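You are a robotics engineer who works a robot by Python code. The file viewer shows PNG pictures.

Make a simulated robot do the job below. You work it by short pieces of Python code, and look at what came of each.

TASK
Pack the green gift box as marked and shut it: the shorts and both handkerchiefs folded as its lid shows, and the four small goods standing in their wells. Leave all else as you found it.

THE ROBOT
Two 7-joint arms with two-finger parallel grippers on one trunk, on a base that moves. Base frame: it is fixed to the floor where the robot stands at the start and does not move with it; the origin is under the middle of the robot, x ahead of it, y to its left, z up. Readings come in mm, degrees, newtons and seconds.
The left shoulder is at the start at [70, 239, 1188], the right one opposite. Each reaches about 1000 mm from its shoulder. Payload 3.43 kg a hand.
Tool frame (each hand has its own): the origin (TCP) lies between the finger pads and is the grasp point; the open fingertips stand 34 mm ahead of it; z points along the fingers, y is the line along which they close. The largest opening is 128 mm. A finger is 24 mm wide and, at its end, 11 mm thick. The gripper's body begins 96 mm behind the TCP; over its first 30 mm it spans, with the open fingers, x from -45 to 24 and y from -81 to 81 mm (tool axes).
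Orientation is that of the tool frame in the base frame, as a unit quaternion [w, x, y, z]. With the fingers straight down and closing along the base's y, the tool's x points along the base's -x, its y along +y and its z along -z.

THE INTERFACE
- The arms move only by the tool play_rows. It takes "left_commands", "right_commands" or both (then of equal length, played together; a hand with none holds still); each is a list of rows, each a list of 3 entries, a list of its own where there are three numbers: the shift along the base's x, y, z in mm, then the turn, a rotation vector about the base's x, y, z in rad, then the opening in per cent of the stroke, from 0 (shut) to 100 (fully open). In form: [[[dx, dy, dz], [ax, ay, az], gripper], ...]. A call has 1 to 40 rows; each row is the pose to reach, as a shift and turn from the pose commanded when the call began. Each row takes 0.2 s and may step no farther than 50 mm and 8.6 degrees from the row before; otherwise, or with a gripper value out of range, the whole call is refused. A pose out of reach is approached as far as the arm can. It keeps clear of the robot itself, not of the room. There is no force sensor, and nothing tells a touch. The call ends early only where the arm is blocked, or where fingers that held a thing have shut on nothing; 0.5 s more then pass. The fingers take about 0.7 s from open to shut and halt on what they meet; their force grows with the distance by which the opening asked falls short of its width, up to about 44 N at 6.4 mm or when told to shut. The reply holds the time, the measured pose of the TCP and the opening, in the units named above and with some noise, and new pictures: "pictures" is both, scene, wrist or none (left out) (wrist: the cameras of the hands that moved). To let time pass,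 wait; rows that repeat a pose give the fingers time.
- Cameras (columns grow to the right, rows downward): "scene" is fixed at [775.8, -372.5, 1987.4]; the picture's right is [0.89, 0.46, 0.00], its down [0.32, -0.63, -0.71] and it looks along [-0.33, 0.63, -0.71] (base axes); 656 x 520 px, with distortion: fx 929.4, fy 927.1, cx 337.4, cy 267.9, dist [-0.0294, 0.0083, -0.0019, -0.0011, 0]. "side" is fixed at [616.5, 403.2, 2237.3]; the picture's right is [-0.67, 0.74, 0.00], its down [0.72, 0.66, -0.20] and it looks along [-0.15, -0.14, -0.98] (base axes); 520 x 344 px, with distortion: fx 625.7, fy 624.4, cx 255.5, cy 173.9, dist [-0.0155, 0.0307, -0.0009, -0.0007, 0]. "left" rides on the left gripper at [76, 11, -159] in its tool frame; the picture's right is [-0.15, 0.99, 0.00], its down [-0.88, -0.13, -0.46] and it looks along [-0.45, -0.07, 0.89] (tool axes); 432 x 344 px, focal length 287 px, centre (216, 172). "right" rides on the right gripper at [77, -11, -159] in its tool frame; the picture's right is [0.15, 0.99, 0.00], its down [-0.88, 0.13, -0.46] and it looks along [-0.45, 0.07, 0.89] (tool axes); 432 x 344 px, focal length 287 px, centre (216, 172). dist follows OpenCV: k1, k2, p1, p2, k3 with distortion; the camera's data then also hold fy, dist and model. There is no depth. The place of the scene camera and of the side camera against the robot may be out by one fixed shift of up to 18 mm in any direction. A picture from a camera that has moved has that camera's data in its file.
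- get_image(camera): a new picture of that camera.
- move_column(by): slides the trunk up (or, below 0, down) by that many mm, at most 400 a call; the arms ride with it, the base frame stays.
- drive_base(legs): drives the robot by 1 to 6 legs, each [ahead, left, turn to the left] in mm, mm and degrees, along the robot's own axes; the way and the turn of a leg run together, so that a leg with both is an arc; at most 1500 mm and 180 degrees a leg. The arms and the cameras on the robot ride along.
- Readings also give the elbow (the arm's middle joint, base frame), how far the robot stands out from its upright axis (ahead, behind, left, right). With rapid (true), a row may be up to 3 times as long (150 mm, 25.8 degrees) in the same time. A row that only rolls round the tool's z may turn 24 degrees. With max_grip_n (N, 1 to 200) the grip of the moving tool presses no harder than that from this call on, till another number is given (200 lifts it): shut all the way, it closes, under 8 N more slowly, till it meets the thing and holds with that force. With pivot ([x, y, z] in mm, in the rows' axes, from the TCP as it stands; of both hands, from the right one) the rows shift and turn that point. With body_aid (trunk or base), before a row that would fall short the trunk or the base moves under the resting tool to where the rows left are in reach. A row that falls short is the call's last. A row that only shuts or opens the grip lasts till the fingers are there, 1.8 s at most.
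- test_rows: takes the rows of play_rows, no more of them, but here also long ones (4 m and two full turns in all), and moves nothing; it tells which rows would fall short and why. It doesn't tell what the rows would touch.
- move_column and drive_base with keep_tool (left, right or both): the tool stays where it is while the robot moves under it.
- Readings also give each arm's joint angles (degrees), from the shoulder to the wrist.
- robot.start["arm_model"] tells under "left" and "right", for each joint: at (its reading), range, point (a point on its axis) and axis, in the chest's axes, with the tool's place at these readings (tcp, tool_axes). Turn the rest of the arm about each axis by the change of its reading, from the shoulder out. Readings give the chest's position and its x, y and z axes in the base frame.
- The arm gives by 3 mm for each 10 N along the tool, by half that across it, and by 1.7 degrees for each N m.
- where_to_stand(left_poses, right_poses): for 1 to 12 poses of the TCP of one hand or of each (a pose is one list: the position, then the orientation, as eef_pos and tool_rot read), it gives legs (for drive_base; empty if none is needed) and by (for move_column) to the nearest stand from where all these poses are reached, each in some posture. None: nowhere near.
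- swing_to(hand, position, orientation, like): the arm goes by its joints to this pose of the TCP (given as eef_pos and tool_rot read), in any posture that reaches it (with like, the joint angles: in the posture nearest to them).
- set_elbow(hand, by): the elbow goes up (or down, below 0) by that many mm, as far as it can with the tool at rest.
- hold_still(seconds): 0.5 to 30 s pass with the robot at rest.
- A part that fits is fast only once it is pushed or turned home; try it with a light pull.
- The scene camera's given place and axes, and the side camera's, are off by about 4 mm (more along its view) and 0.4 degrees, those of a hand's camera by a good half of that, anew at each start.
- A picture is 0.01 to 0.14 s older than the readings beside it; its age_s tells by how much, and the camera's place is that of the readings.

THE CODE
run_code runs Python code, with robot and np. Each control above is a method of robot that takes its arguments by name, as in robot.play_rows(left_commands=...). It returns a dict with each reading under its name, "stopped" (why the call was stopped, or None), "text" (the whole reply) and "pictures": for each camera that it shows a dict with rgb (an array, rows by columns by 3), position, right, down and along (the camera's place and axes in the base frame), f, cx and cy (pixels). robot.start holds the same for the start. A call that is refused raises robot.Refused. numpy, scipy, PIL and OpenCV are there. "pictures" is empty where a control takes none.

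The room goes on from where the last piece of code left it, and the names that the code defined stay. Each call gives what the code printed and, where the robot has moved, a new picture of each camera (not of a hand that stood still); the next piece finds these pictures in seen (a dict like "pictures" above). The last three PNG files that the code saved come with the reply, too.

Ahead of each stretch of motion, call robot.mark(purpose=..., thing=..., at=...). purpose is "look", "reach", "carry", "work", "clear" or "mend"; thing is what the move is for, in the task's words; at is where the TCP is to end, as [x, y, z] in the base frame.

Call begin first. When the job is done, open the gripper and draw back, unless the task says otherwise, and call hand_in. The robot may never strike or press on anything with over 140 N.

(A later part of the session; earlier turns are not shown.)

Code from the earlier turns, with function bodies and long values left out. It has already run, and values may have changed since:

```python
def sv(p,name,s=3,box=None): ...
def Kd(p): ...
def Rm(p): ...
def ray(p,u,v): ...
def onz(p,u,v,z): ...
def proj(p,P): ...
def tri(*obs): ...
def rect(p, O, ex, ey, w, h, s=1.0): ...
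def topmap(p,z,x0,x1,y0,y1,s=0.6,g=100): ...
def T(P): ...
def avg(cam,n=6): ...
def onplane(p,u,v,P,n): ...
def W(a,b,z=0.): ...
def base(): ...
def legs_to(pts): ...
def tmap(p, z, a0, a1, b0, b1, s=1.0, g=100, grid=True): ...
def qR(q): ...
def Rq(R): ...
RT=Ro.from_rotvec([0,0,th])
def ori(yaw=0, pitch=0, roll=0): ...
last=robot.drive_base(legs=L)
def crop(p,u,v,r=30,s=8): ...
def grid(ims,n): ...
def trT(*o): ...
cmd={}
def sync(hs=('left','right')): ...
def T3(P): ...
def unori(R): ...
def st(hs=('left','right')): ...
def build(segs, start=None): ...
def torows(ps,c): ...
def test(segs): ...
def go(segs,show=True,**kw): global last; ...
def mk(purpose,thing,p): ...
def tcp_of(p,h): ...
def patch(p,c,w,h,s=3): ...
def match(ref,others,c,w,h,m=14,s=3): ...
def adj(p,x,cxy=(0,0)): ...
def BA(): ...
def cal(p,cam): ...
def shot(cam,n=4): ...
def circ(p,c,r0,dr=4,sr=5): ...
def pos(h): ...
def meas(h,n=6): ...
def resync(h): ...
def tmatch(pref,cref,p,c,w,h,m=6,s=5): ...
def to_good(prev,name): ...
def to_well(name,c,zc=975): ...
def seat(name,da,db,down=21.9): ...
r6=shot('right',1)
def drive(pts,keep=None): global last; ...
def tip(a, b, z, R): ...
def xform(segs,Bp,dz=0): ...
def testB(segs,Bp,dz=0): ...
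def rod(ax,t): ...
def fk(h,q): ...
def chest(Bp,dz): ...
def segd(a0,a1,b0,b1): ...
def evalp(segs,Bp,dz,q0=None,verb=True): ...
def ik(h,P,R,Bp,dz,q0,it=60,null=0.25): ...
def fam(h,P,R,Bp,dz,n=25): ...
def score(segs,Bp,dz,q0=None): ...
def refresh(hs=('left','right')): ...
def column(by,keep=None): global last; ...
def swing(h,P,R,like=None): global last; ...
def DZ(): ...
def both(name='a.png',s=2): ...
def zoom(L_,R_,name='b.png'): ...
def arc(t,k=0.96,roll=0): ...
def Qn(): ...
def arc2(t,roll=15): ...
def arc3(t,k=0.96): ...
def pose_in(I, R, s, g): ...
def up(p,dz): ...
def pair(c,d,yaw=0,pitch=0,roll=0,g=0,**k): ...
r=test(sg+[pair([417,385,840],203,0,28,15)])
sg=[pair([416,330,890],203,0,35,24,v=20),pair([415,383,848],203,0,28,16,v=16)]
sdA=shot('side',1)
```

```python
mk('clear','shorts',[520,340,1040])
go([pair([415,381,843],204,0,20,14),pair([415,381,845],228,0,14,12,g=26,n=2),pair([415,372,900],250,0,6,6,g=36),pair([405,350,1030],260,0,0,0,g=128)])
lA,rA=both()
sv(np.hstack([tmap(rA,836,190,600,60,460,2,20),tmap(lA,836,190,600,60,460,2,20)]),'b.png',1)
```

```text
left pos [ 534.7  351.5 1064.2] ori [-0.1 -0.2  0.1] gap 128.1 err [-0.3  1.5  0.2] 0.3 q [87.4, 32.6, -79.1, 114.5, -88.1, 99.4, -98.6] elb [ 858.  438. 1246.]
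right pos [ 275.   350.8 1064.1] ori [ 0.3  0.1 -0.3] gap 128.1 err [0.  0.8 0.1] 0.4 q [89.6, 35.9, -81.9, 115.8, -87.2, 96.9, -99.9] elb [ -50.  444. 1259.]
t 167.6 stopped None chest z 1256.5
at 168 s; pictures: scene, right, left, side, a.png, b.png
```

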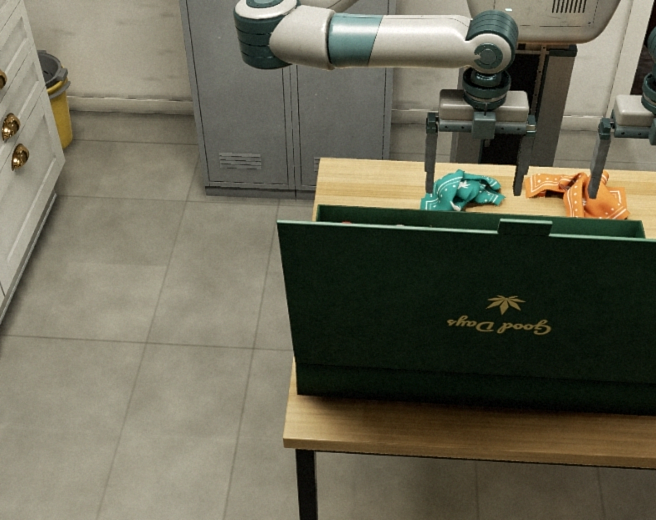

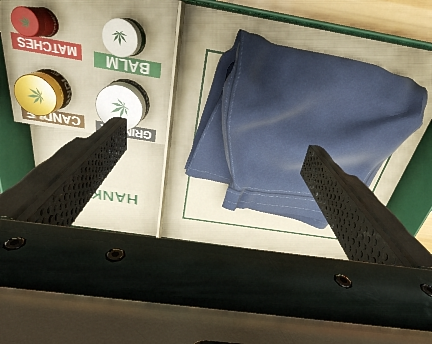

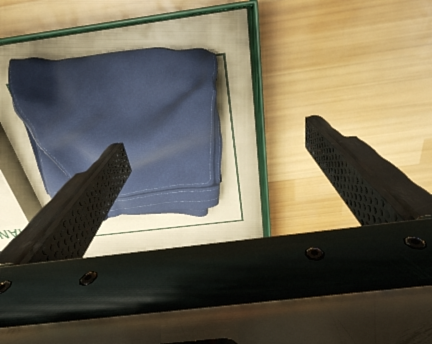

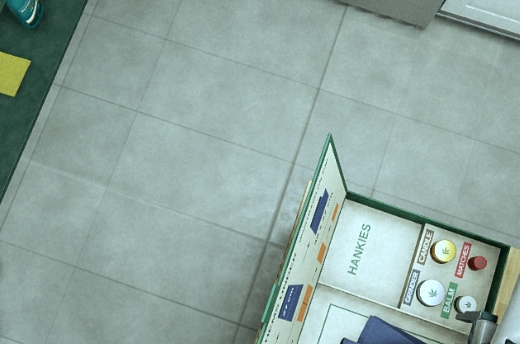

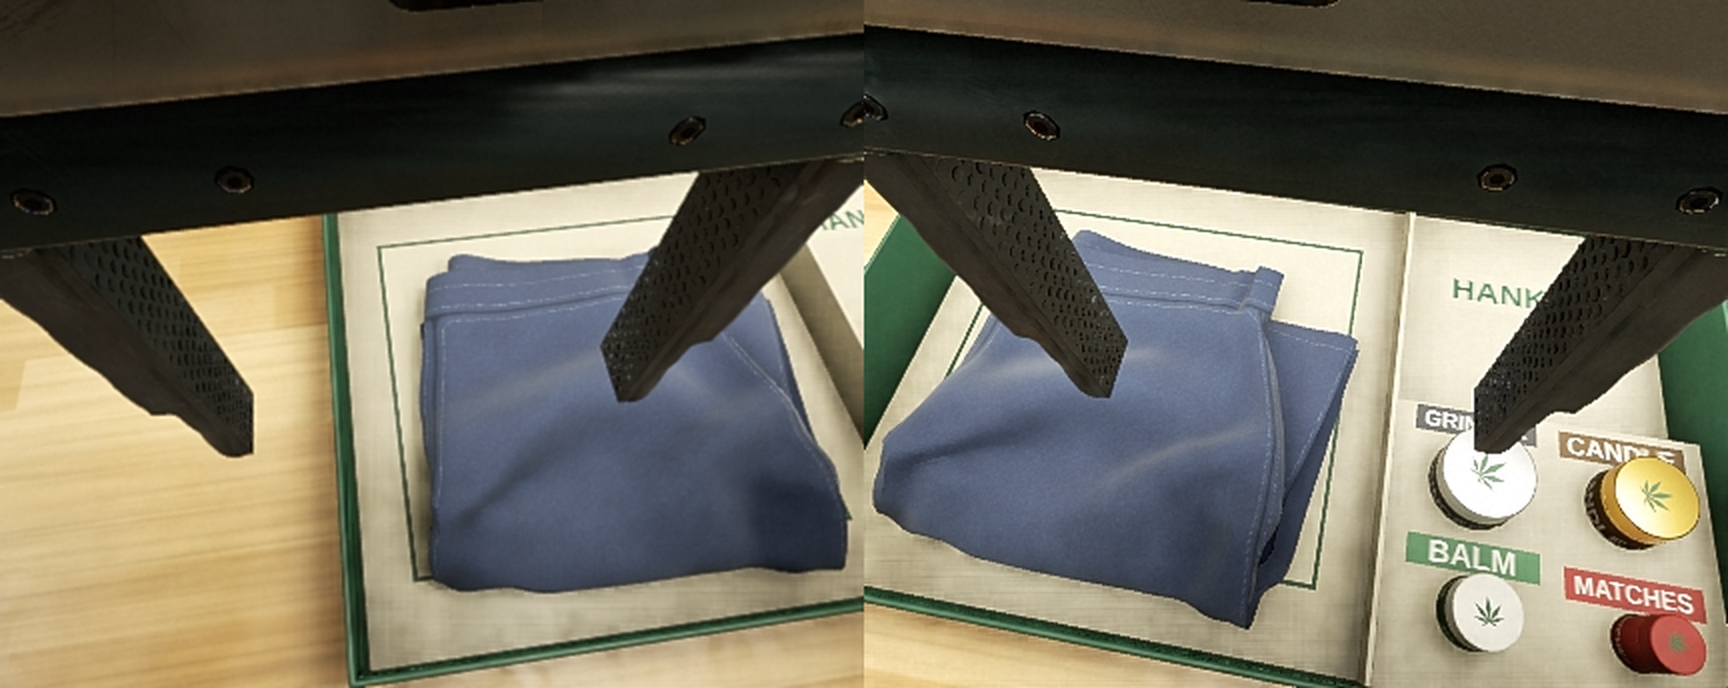

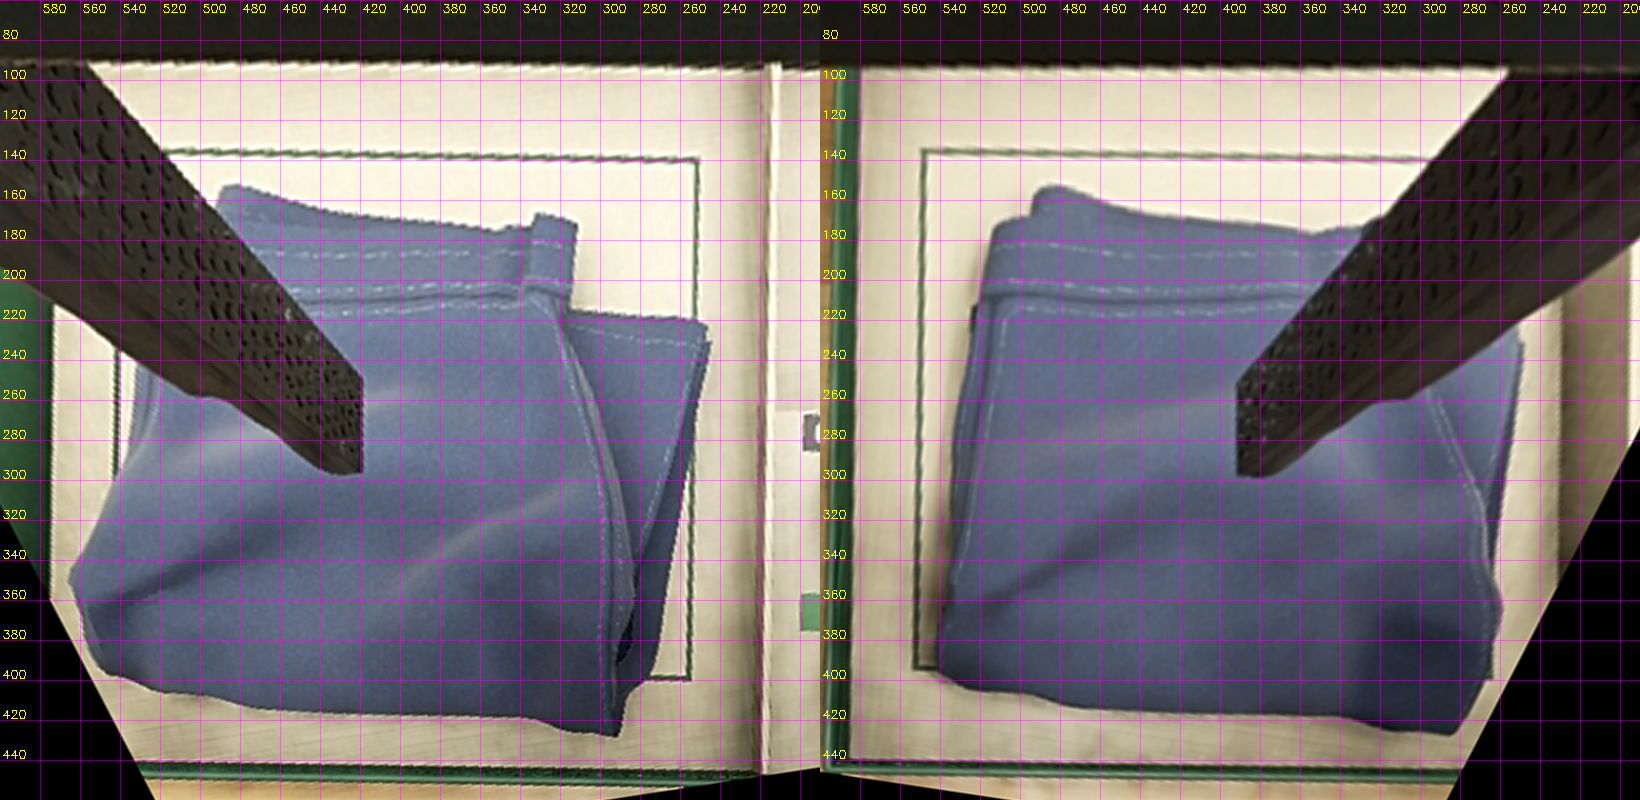

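```python
mk('work','shorts',[415,165,861])
sg=[dict(l=([440,230,940],ori(),128),r=([215,400,1080],ori(),128)),dict(l=([417,194,885],ori(),128),r=([200,420,1080],ori(),128),v=35),dict(l=([417,194,861],ori(),128),v=8)]
r=test(sg)
go(sg)
lB=shot('left',1)
go([dict(l=([420,167,861],ori(),128),v=7)])
lA,rA=both()
sv(np.hstack([tmap(lB,830,290,560,100,300,3,20),tmap(lA,830,290,560,100,300,3,20)]),'b.png',1)
```

```text
10 rows: every row is in reach
left pos [415.2 194.2 866.5] ori [-0.  -0.2  0.4] gap 127.9 err [-1.8  0.2  5.5] 0.4 q [75.5, 8.4, -88.5, 66.4, -102.7, 83.3, -121.9] elb [ 684.  400. 1149.]
right pos [ 199.8  420.3 1079.9] ori [ 0.2  0.2 -0.1] gap 128.1 err [-0.2  0.3 -0.1] 0.3 q [91.3, 48.7, -80.2, 129.9, -82.8, 97.5, -98.2] elb [-126.  503. 1268.]
t 170.7 stopped None chest z 1255.7
left pos [417.9 169.2 863.5] ori [ 0.3 -0.3 -0.5] gap 127.9 err [-2.1  2.2  2.5] 0.6 q [75.9, 5.6, -88.6, 58.3, -102.2, 83.0, -126.7] elb [ 664.  398. 1152.]
t 171.8 stopped None chest z 1255.6
at 172 s; pictures: scene, right, left, side, a.png, b.png
```

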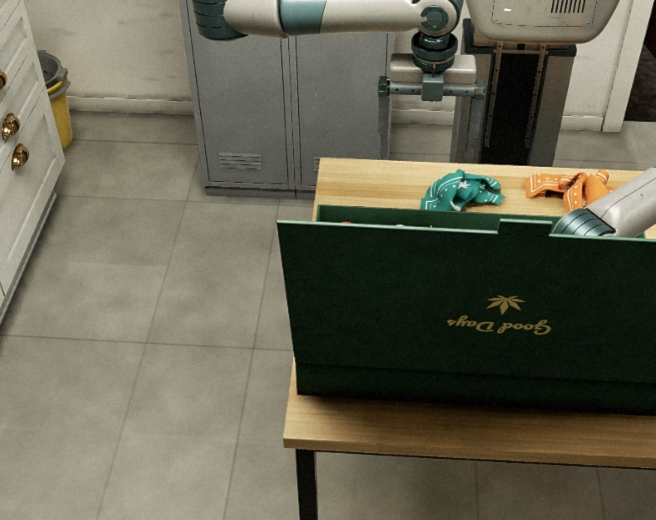

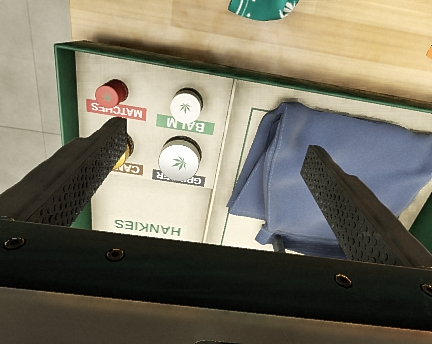

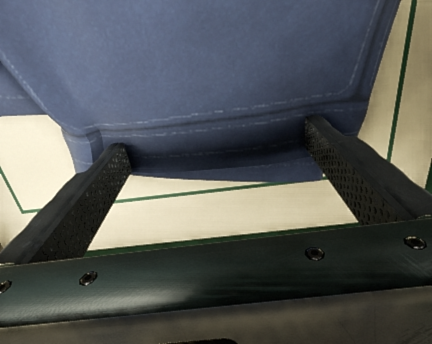

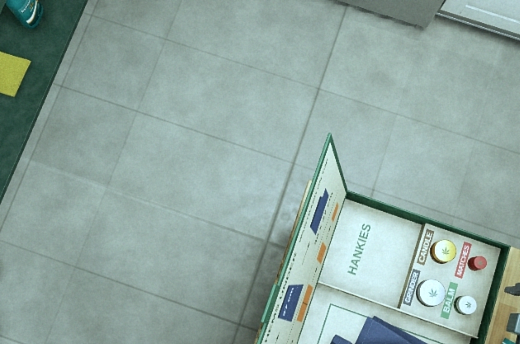

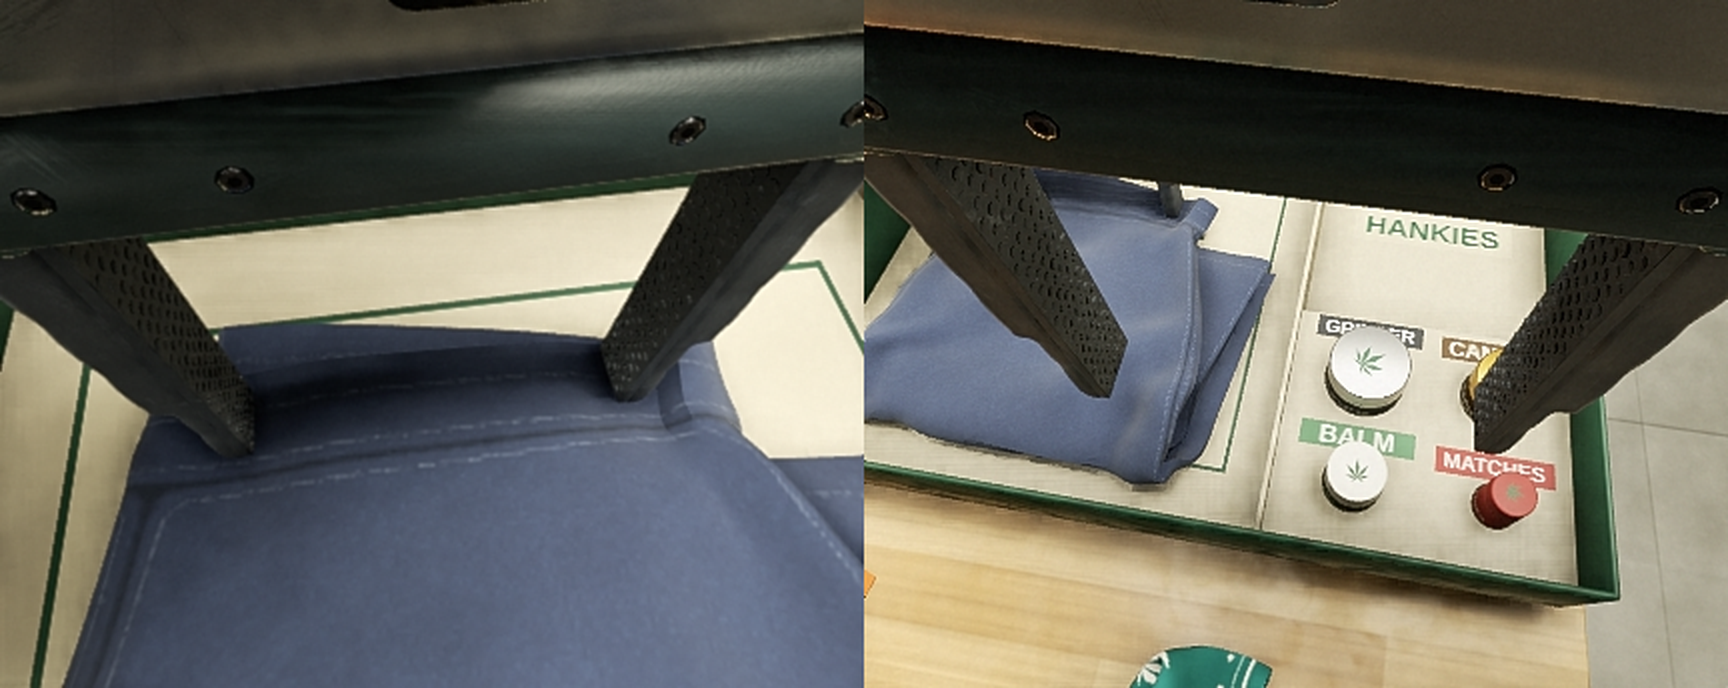

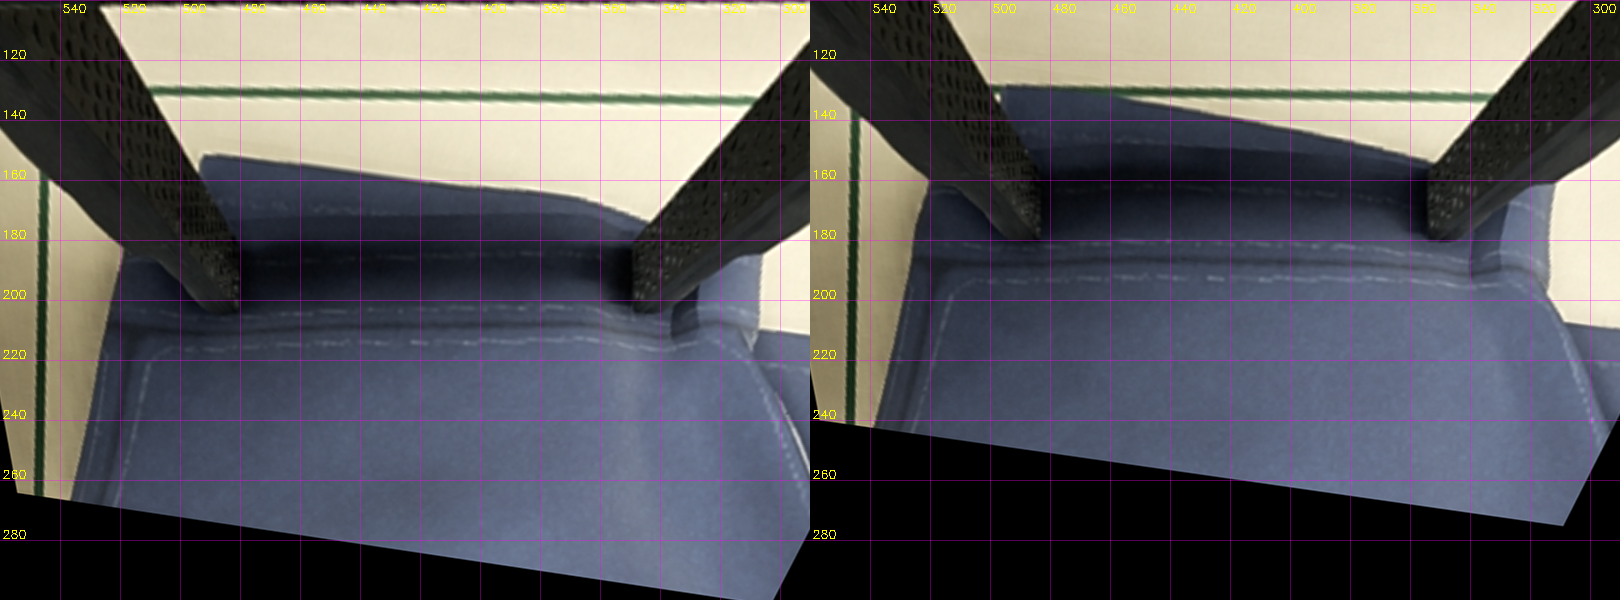

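```python
mk('clear','shorts',[450,370,1070])
go([dict(l=([420,170,900],ori(),128),r=([195,450,1060],ori(),128)),dict(l=([450,370,1070],ori(),128),r=([215,560,960],ori(),128))])
lA,rA=both()
sv(np.hstack([tmap(lA,836,190,600,60,460,2,20),tmap(rA,832,150,400,450,694,800/244,20)[:800]]),'b.png',1)
```

```text
left pos [434.7 271.1 985.2] ori [ 0.1 -0.   0. ] gap 128.1 err [-15.3 -98.9 -84.8] 0.1 q [83.3, 17.2, -85.0, 92.2, -96.4, 93.2, -105.7] elb [ 751.  399. 1208.]
right pos [ 204.4  501.4 1012.6] ori [ 0.2  0.  -0.2] gap 128.1 err [-10.6 -58.6  52.6] 0.3 q [84.9, 50.2, -84.6, 144.7, -90.9, 93.4, -85.5] elb [-133.  511. 1231.]
t 173.9 stopped None chest z 1253.7
at 174 s; pictures: scene, right, left, side, a.png, b.png
```

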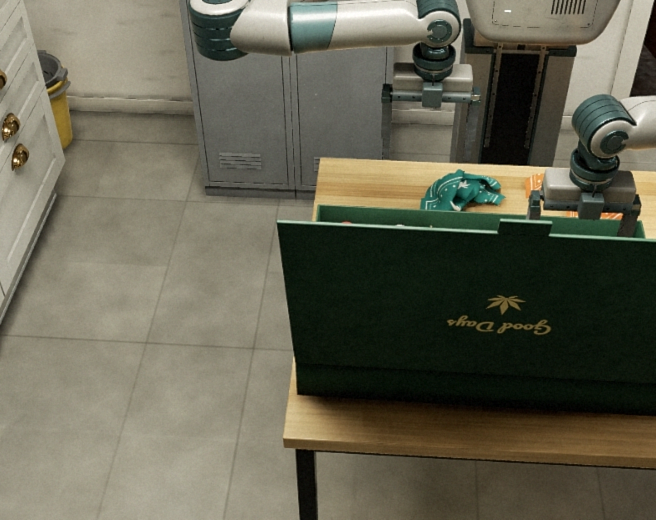

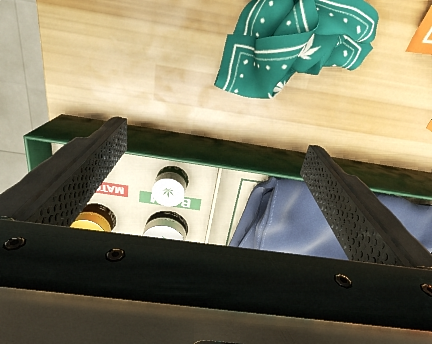

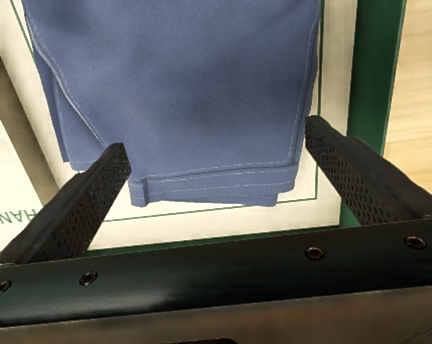

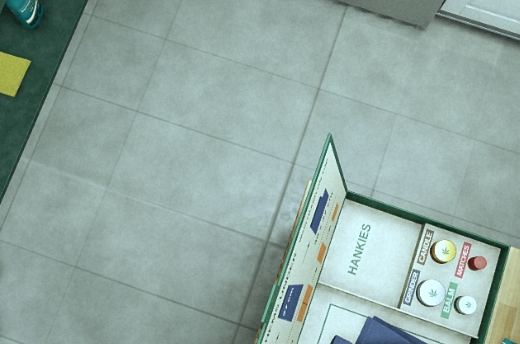

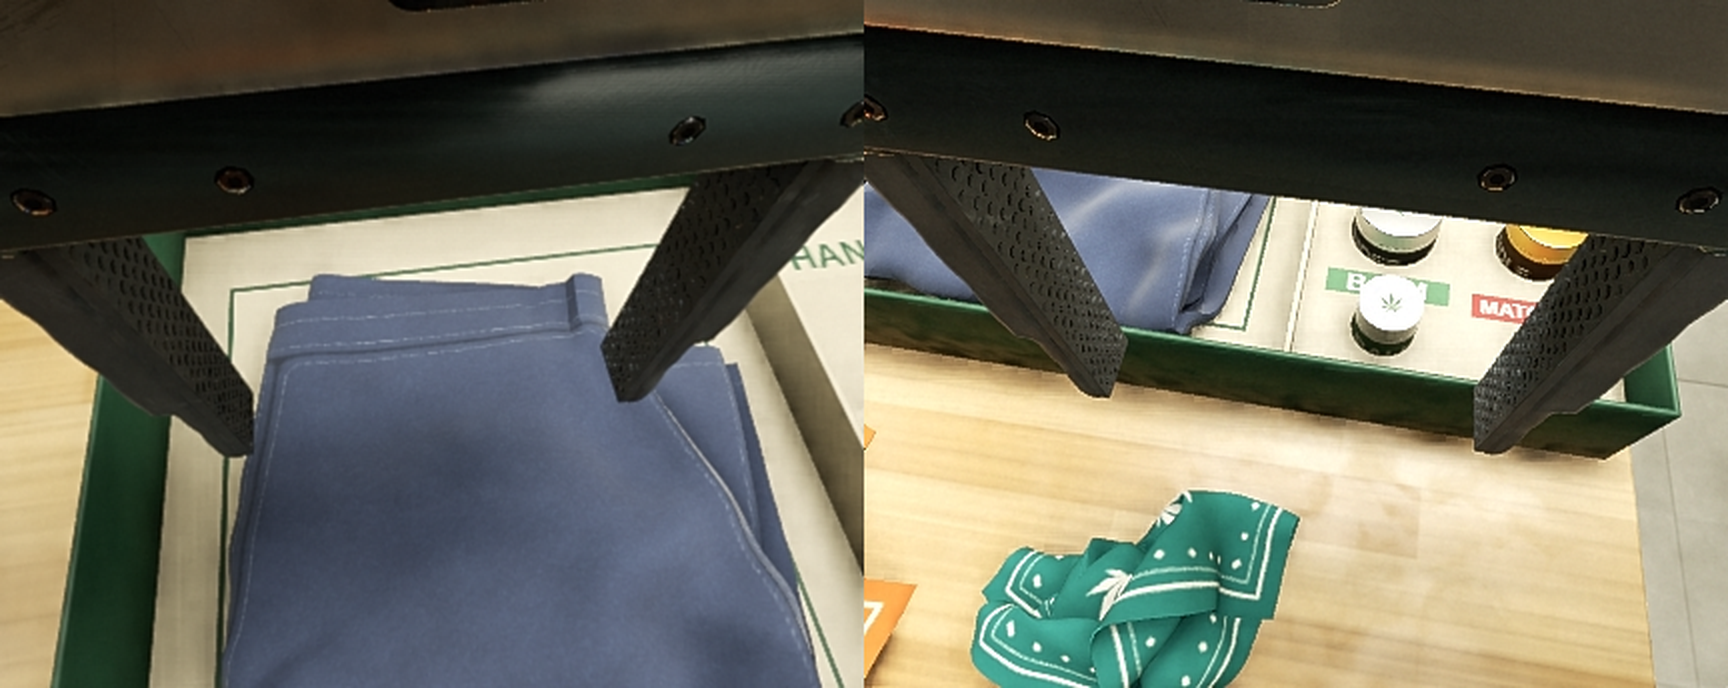

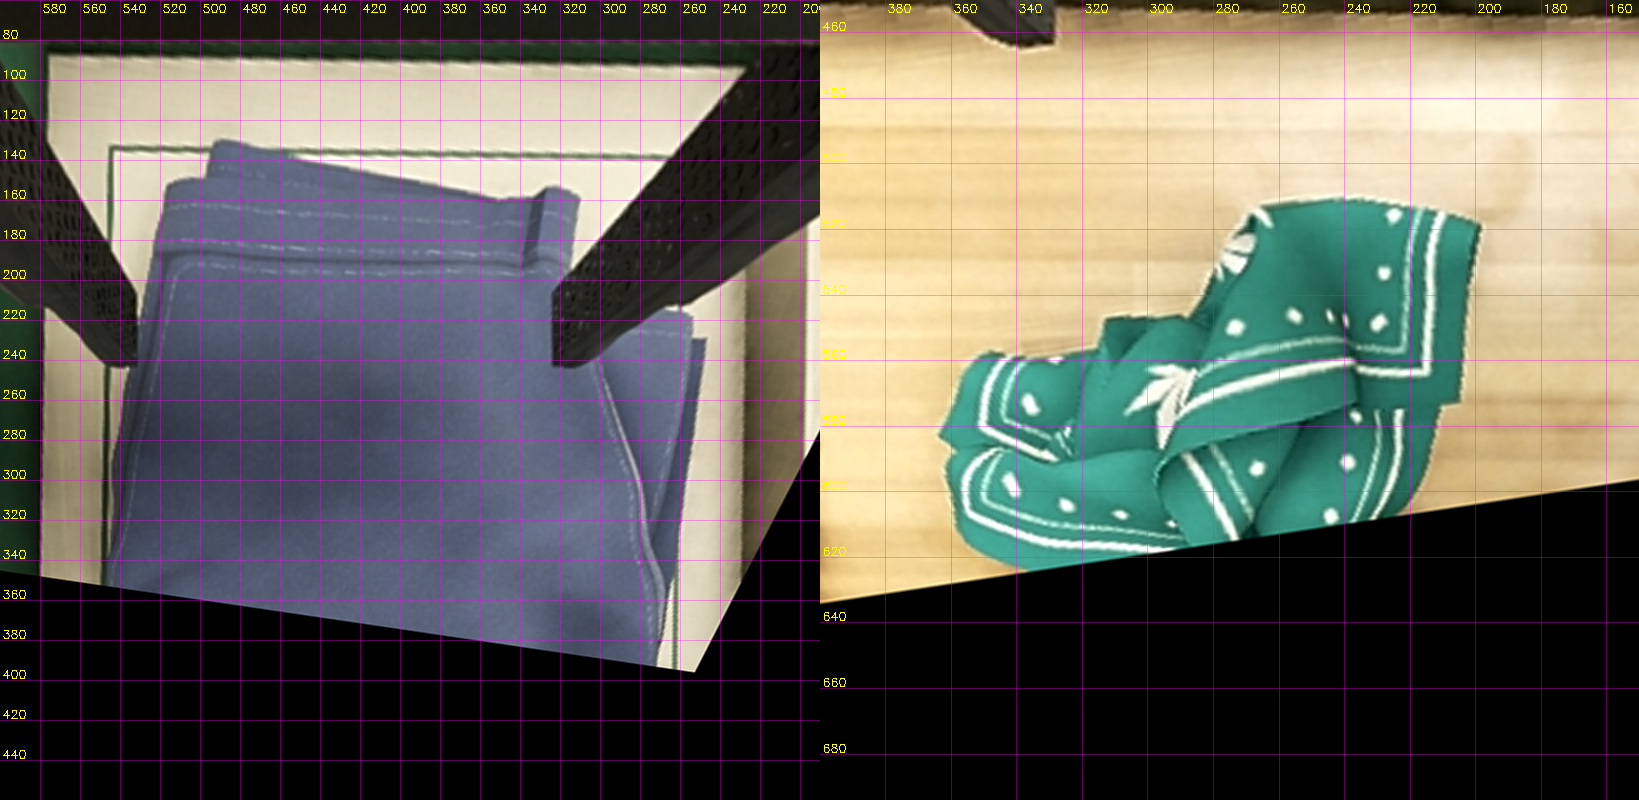

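```python
print(last['text'][:600])
refresh()
def go(segs,show=True,tol=9,**kw):
    global last
    P=build(segs); n=len(next(iter(P.values())))
    k=int(np.ceil(n/40)); m=int(np.ceil(n/k))
    for i in range(0,n,m):
        last=robot.play_rows(**{h+'_commands':torows(P[h][i:i+m],cmd[h]) for h in P},**kw)
        for h in P: cmd[h]=list(P[h][i:i+m][-1])
        if last['stopped'] or max(np.linalg.norm(pos(h)-cmd[h][0]) for h in P)>tol:
            print('SHORT',last['text'][:500]); st(tuple(P)); refresh(tuple(P)); raise RuntimeError('short')
    if show: st(tuple(P))
def tgo(segs,**kw):
    r=test(segs)
    if 'every row' not in r['text']: raise RuntimeError('not in reach')
    go(segs,**kw)
for Bp in [(330,1040,-90),(380,1030,-90),(414,1030,-90)]:
    print(Bp); evalp([dict(l=(tip(352,608,825,ori(0,0,0)),ori(0,0,0),0),r=(tip(150,565,825,ori()),ori(),0)),pair([300,560,1150],250,0,0,20)],Bp,DZ(),Qn())
```

```text
time_s: 173.9
left_eef_pos: [613.1, 741.0, 985.2]
left_tool_rot: [0.0, 0.546, 0.838, 0.0]
left_finger_gap: 128.1
left_joint angles: [83.3, 17.2, -85.0, 92.2, -96.4, 93.2, -105.7]
left_elbow: [851.0, 985.0, 1208.0]
right_eef_pos: [309.6, 859.3, 1012.6]
right_tool_rot: [0.001, 0.545, 0.838, 0.001]
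right_finger_gap: 128.1
right_joint angles: [84.9, 50.2, -84.6, 144.7, -90.9, 93.4, -85.5]
right_elbow: [-3.0, 733.0, 1231.0]
right hand out of reach, approached as far as the arm can: row 4 (row 4: joint 4 at its end (1 is at the shoulder); short by 4.0 mm and 0.0 degrees)
left joints allow a turn abo
(330, 1040, -90)
    l e0 m25(j4) elb[680, 562, 1165] r e0 m22(j4) elb[-172, 642, 1164] d207
    l e0 m22(j4) elb[839, 645, 1346] r e0 m22(j4) elb[-222, 686, 1329] d273
(380, 1030, -90)
    l e0 m28(j4) elb[676, 541, 1167] r e0 m20(j4) elb[-164, 671, 1164] d207
    l e0 m22(j4) elb[849, 608, 1356] r e0 m21(j4) elb[-206, 714, 1317] d273
(414, 1030, -90)
    l e0 m30(j2) elb[675, 538, 1168] r e0 m20(j4) elb[-153, 697, 1167] d207
    l e0 m24(j4) elb[851, 591, 1362] r e0 m22(j4) elb[-189, 738, 1309] d273
at 174 s; pictures: none, as the robot has not moved
```

```python
mk('reach','teal handkerchief',[370,600,980])
drive([(380,1030,-90)])
lC=shot('left',1);rC=shot('right',1)
tgo([dict(l=([375,605,985],ori(),128),r=([165,590,975],ori(),128))])
lA,rA=both()
sv(np.hstack([tmap(lA,835,170,400,480,680,3.6,20),tmap(rA,835,170,400,480,680,3.6,20)]),'b.png',1)
sv(np.hstack([tmap(rC,835,170,400,480,680,3.6,20),tmap(r6,835,170,400,480,680,3.6,20)]),'c.png',1)
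```

```text
base [ 377.3 1035.1  -89.9] None
5 rows: every row is in reach
left pos [375.4 604.3 984.1] ori [-0.1  0.2 -0.1] gap 128.1 err [ 0.4 -0.7 -0.9] 0.3 q [81.1, 16.2, -86.0, 123.3, -96.8, 96.0, -73.8] elb [ 707.  547. 1191.]
right pos [165.3 588.  974.4] ori [-0.  -0.1  0.1] gap 128.1 err [ 0.3 -2.  -0.6] 0.1 q [80.7, 49.4, -86.4, 133.4, -96.9, 91.7, -96.2] elb [-164.  661. 1207.]
t 177.3 stopped None chest z 1253.7
at 177 s; pictures: scene, right, left, side, a.png, b.png, c.png
```

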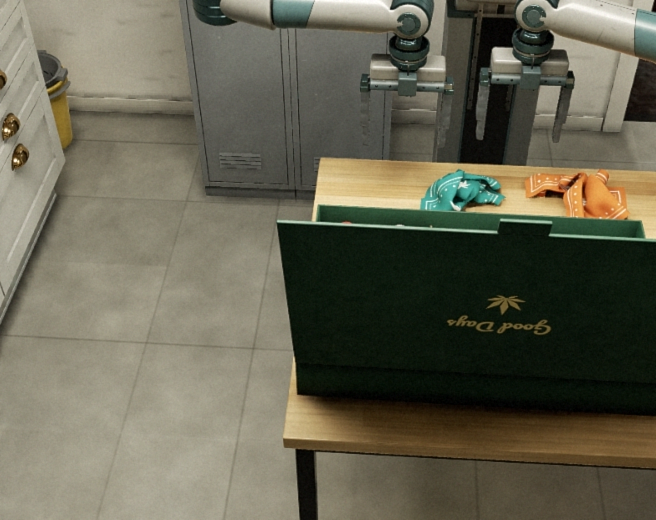

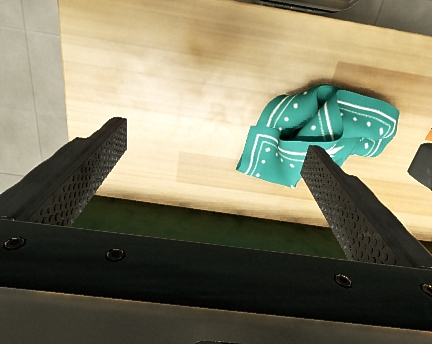

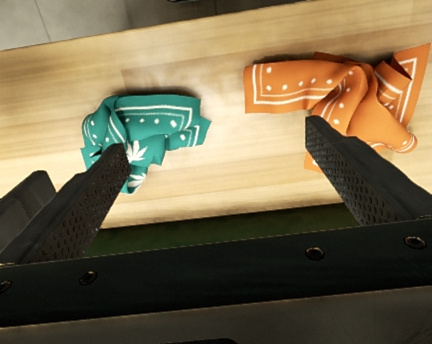

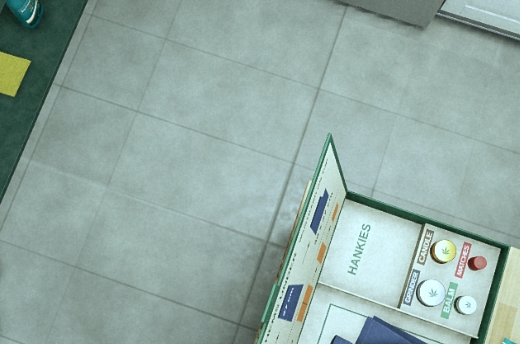

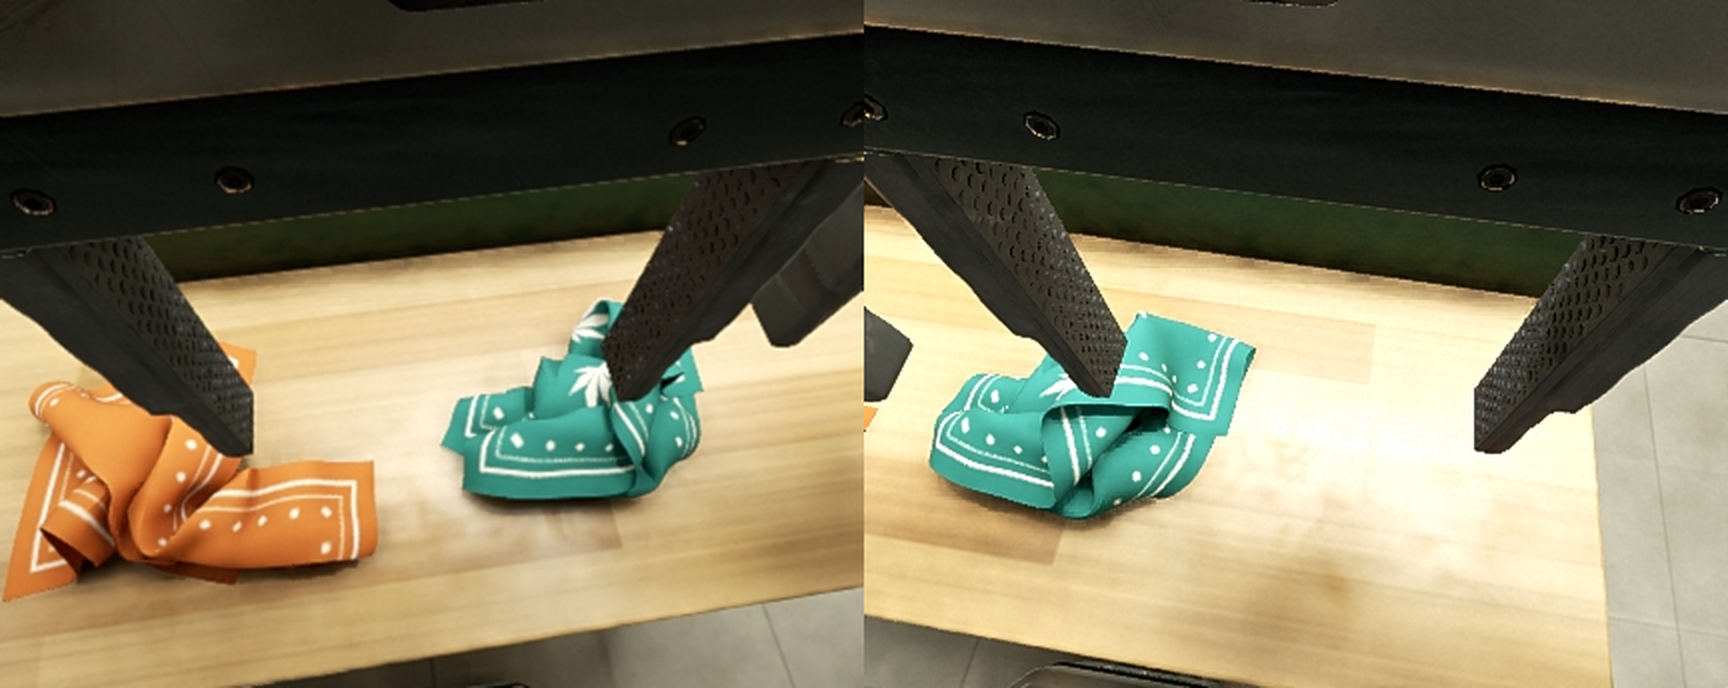

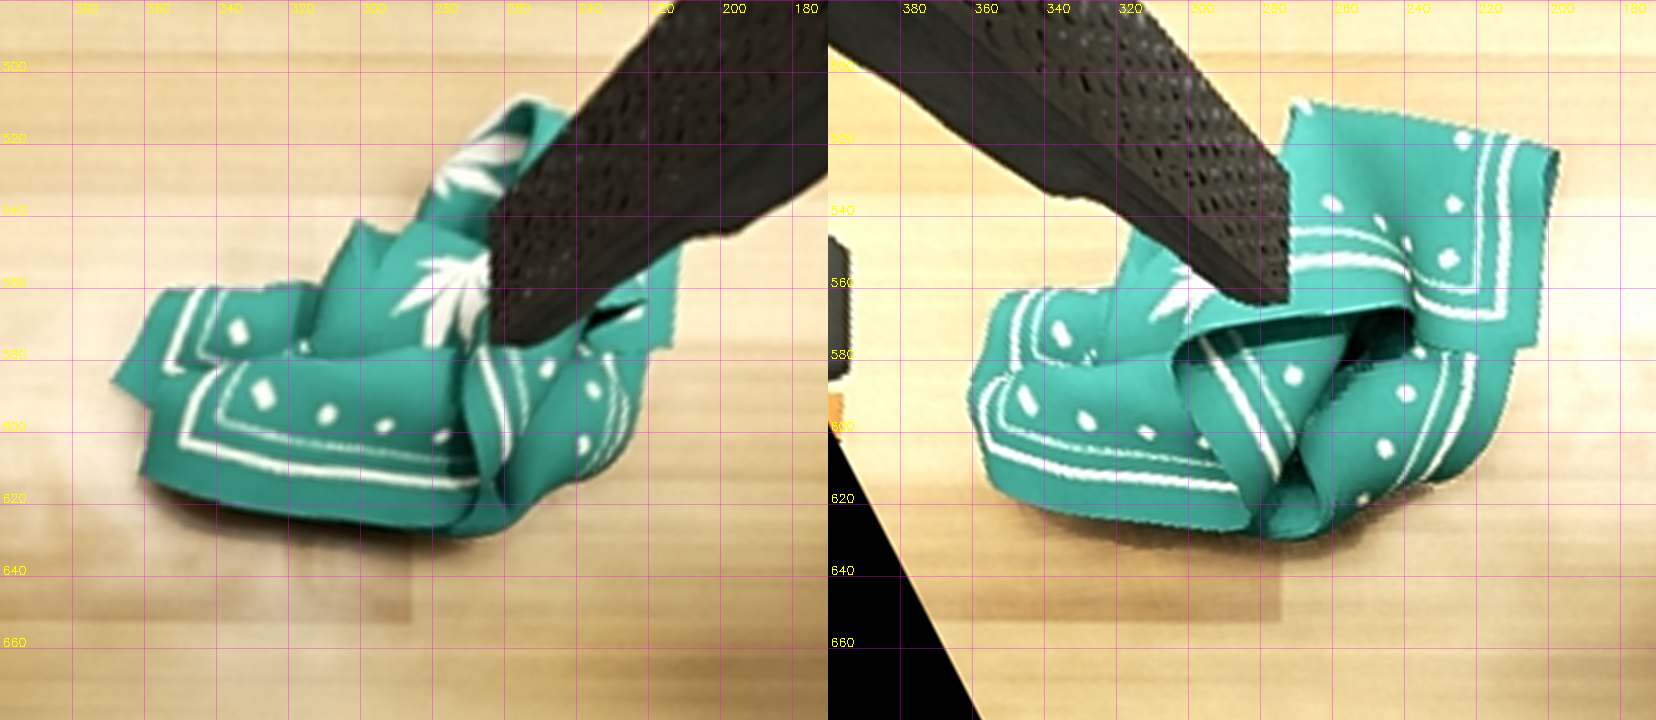

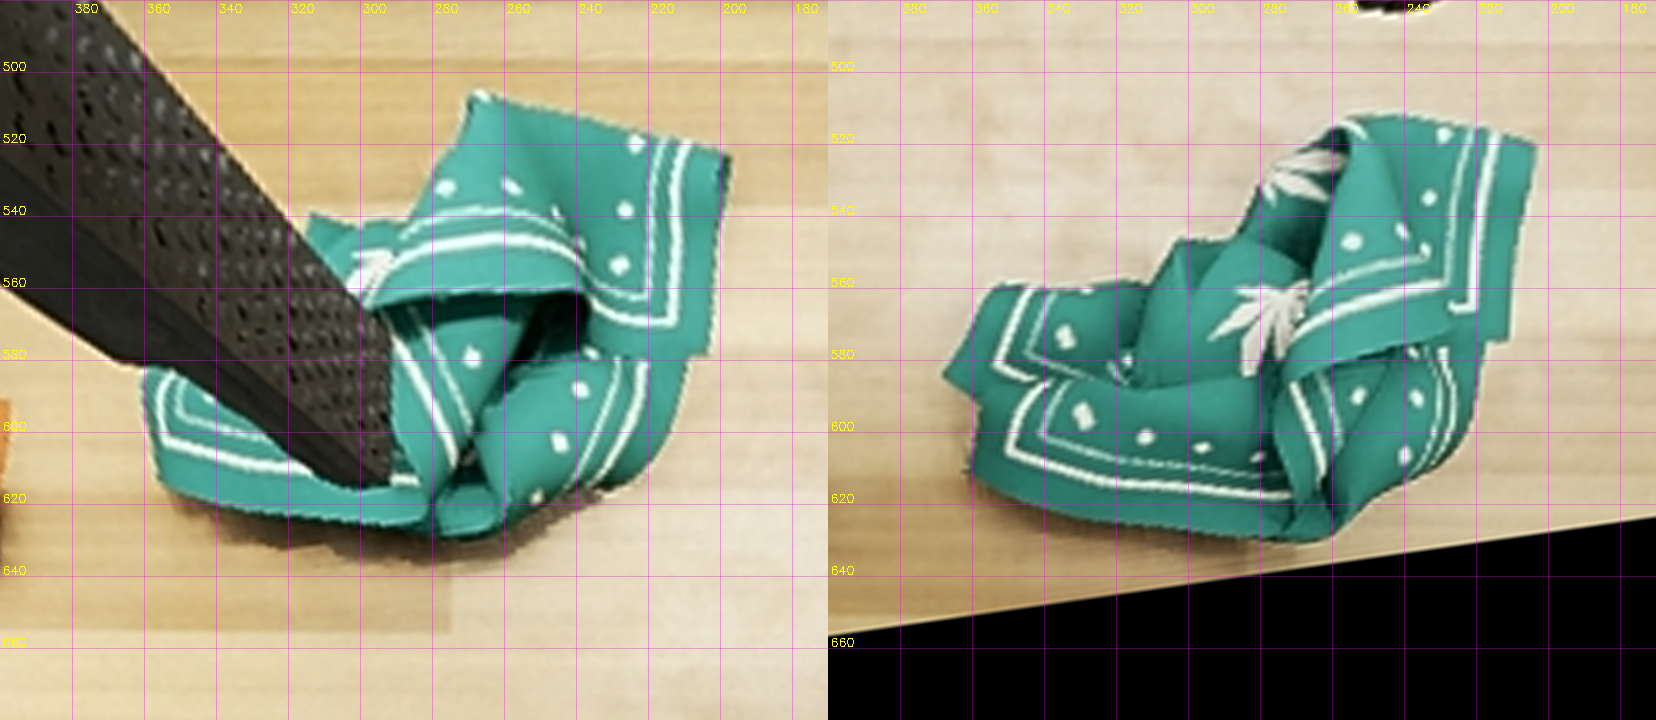

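```python
YL=ori(-90);YR=ori(90)
print(RT.inv().apply(YL.as_matrix().T).round(2),RT.inv().apply(YR.as_matrix().T).round(2))
sg=[dict(l=(tip(345,612,885,YL),YL,44),r=(tip(195,567,900,ori(90,22)),ori(90,22),40))]
evalp(sg,base(),DZ(),Qn())
mk('reach','teal handkerchief',[345,612,856])
tgo(sg)
lA,rA=both()
sv(np.hstack([tmap(lA,840,280,400,550,680,6,10),tmap(rA,824,170,290,500,630,6,10)]),'b.png',1)
```

```text
[[ 1.  0.  0.]
 [ 0. -1.  0.]
 [ 0.  0. -1.]] [[-1.  0.  0.]
 [ 0.  1.  0.]
 [ 0.  0. -1.]]
    l e0 m11(j7) elb[659, 536, 1255] r e40 m0(j3) elb[-128, 648, 1373] d149
12 rows: right hand would fall short: row 10, 11, 12 (row 10: joint 7 at its end (1 is at the shoulder); short by 4.0 mm and 6.0 degrees; another posture of the arm reaches the last pose; with body_aid the robot looks for a place from which the rows are in reach)
Traceback (most recent call last):
  File "code73", line 7, in <module>
    tgo(sg)
    ~~~^^^^
  File "code71", line 16, in tgo
    if 'every row' not in r['text']: raise RuntimeError('not in reach')
                                     ^^^^^^^^^^^^^^^^^^^^^^^^^^^^^^^^^^
RuntimeError: not in reach
at 177 s; pictures: scene, side
```

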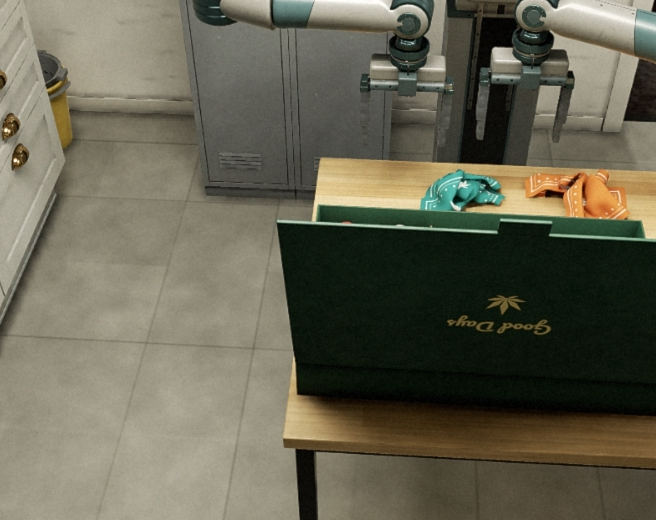

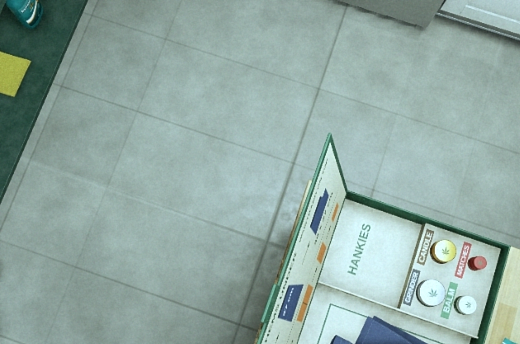

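```python
R0=ori()
IL=np.array([344,607,820.2])
pl=pose_in(IL,R0,-1,44)
mk('reach','teal handkerchief',pl[0])
tgo([dict(l=up(pl,55),r=(tip(175,562,890,ori(0,0,-20)),ori(0,0,-20),40)),dict(l=up(pl,10),v=15),dict(l=pl,v=5)])
lA,rA=both()
sv(np.hstack([tmap(lA,823,300,420,550,680,6,10),tmap(rA,824,170,290,500,630,6,10)]),'b.png',1)
```

```text
8 rows: every row is in reach
left pos [365.8 606.3 856.7] ori [-0.1 -0.   0.2] gap 43.7 err [-0.2 -0.7  2.5] 0.2 q [70.5, 15.6, -95.5, 117.2, -111.8, 89.1, -77.7] elb [ 703.  566. 1110.]
right pos [163.9 560.6 921.5] ori [  0.2  -0.1 -20. ] gap 39.8 err [ 0.5 -1.4 -0.4] 0.2 q [69.1, 58.9, -82.9, 125.6, -96.7, 69.2, -115.5] elb [-211.  726. 1169.]
t 179.3 stopped None chest z 1253.9
at 179 s; pictures: scene, right, left, side, a.png, b.png
```

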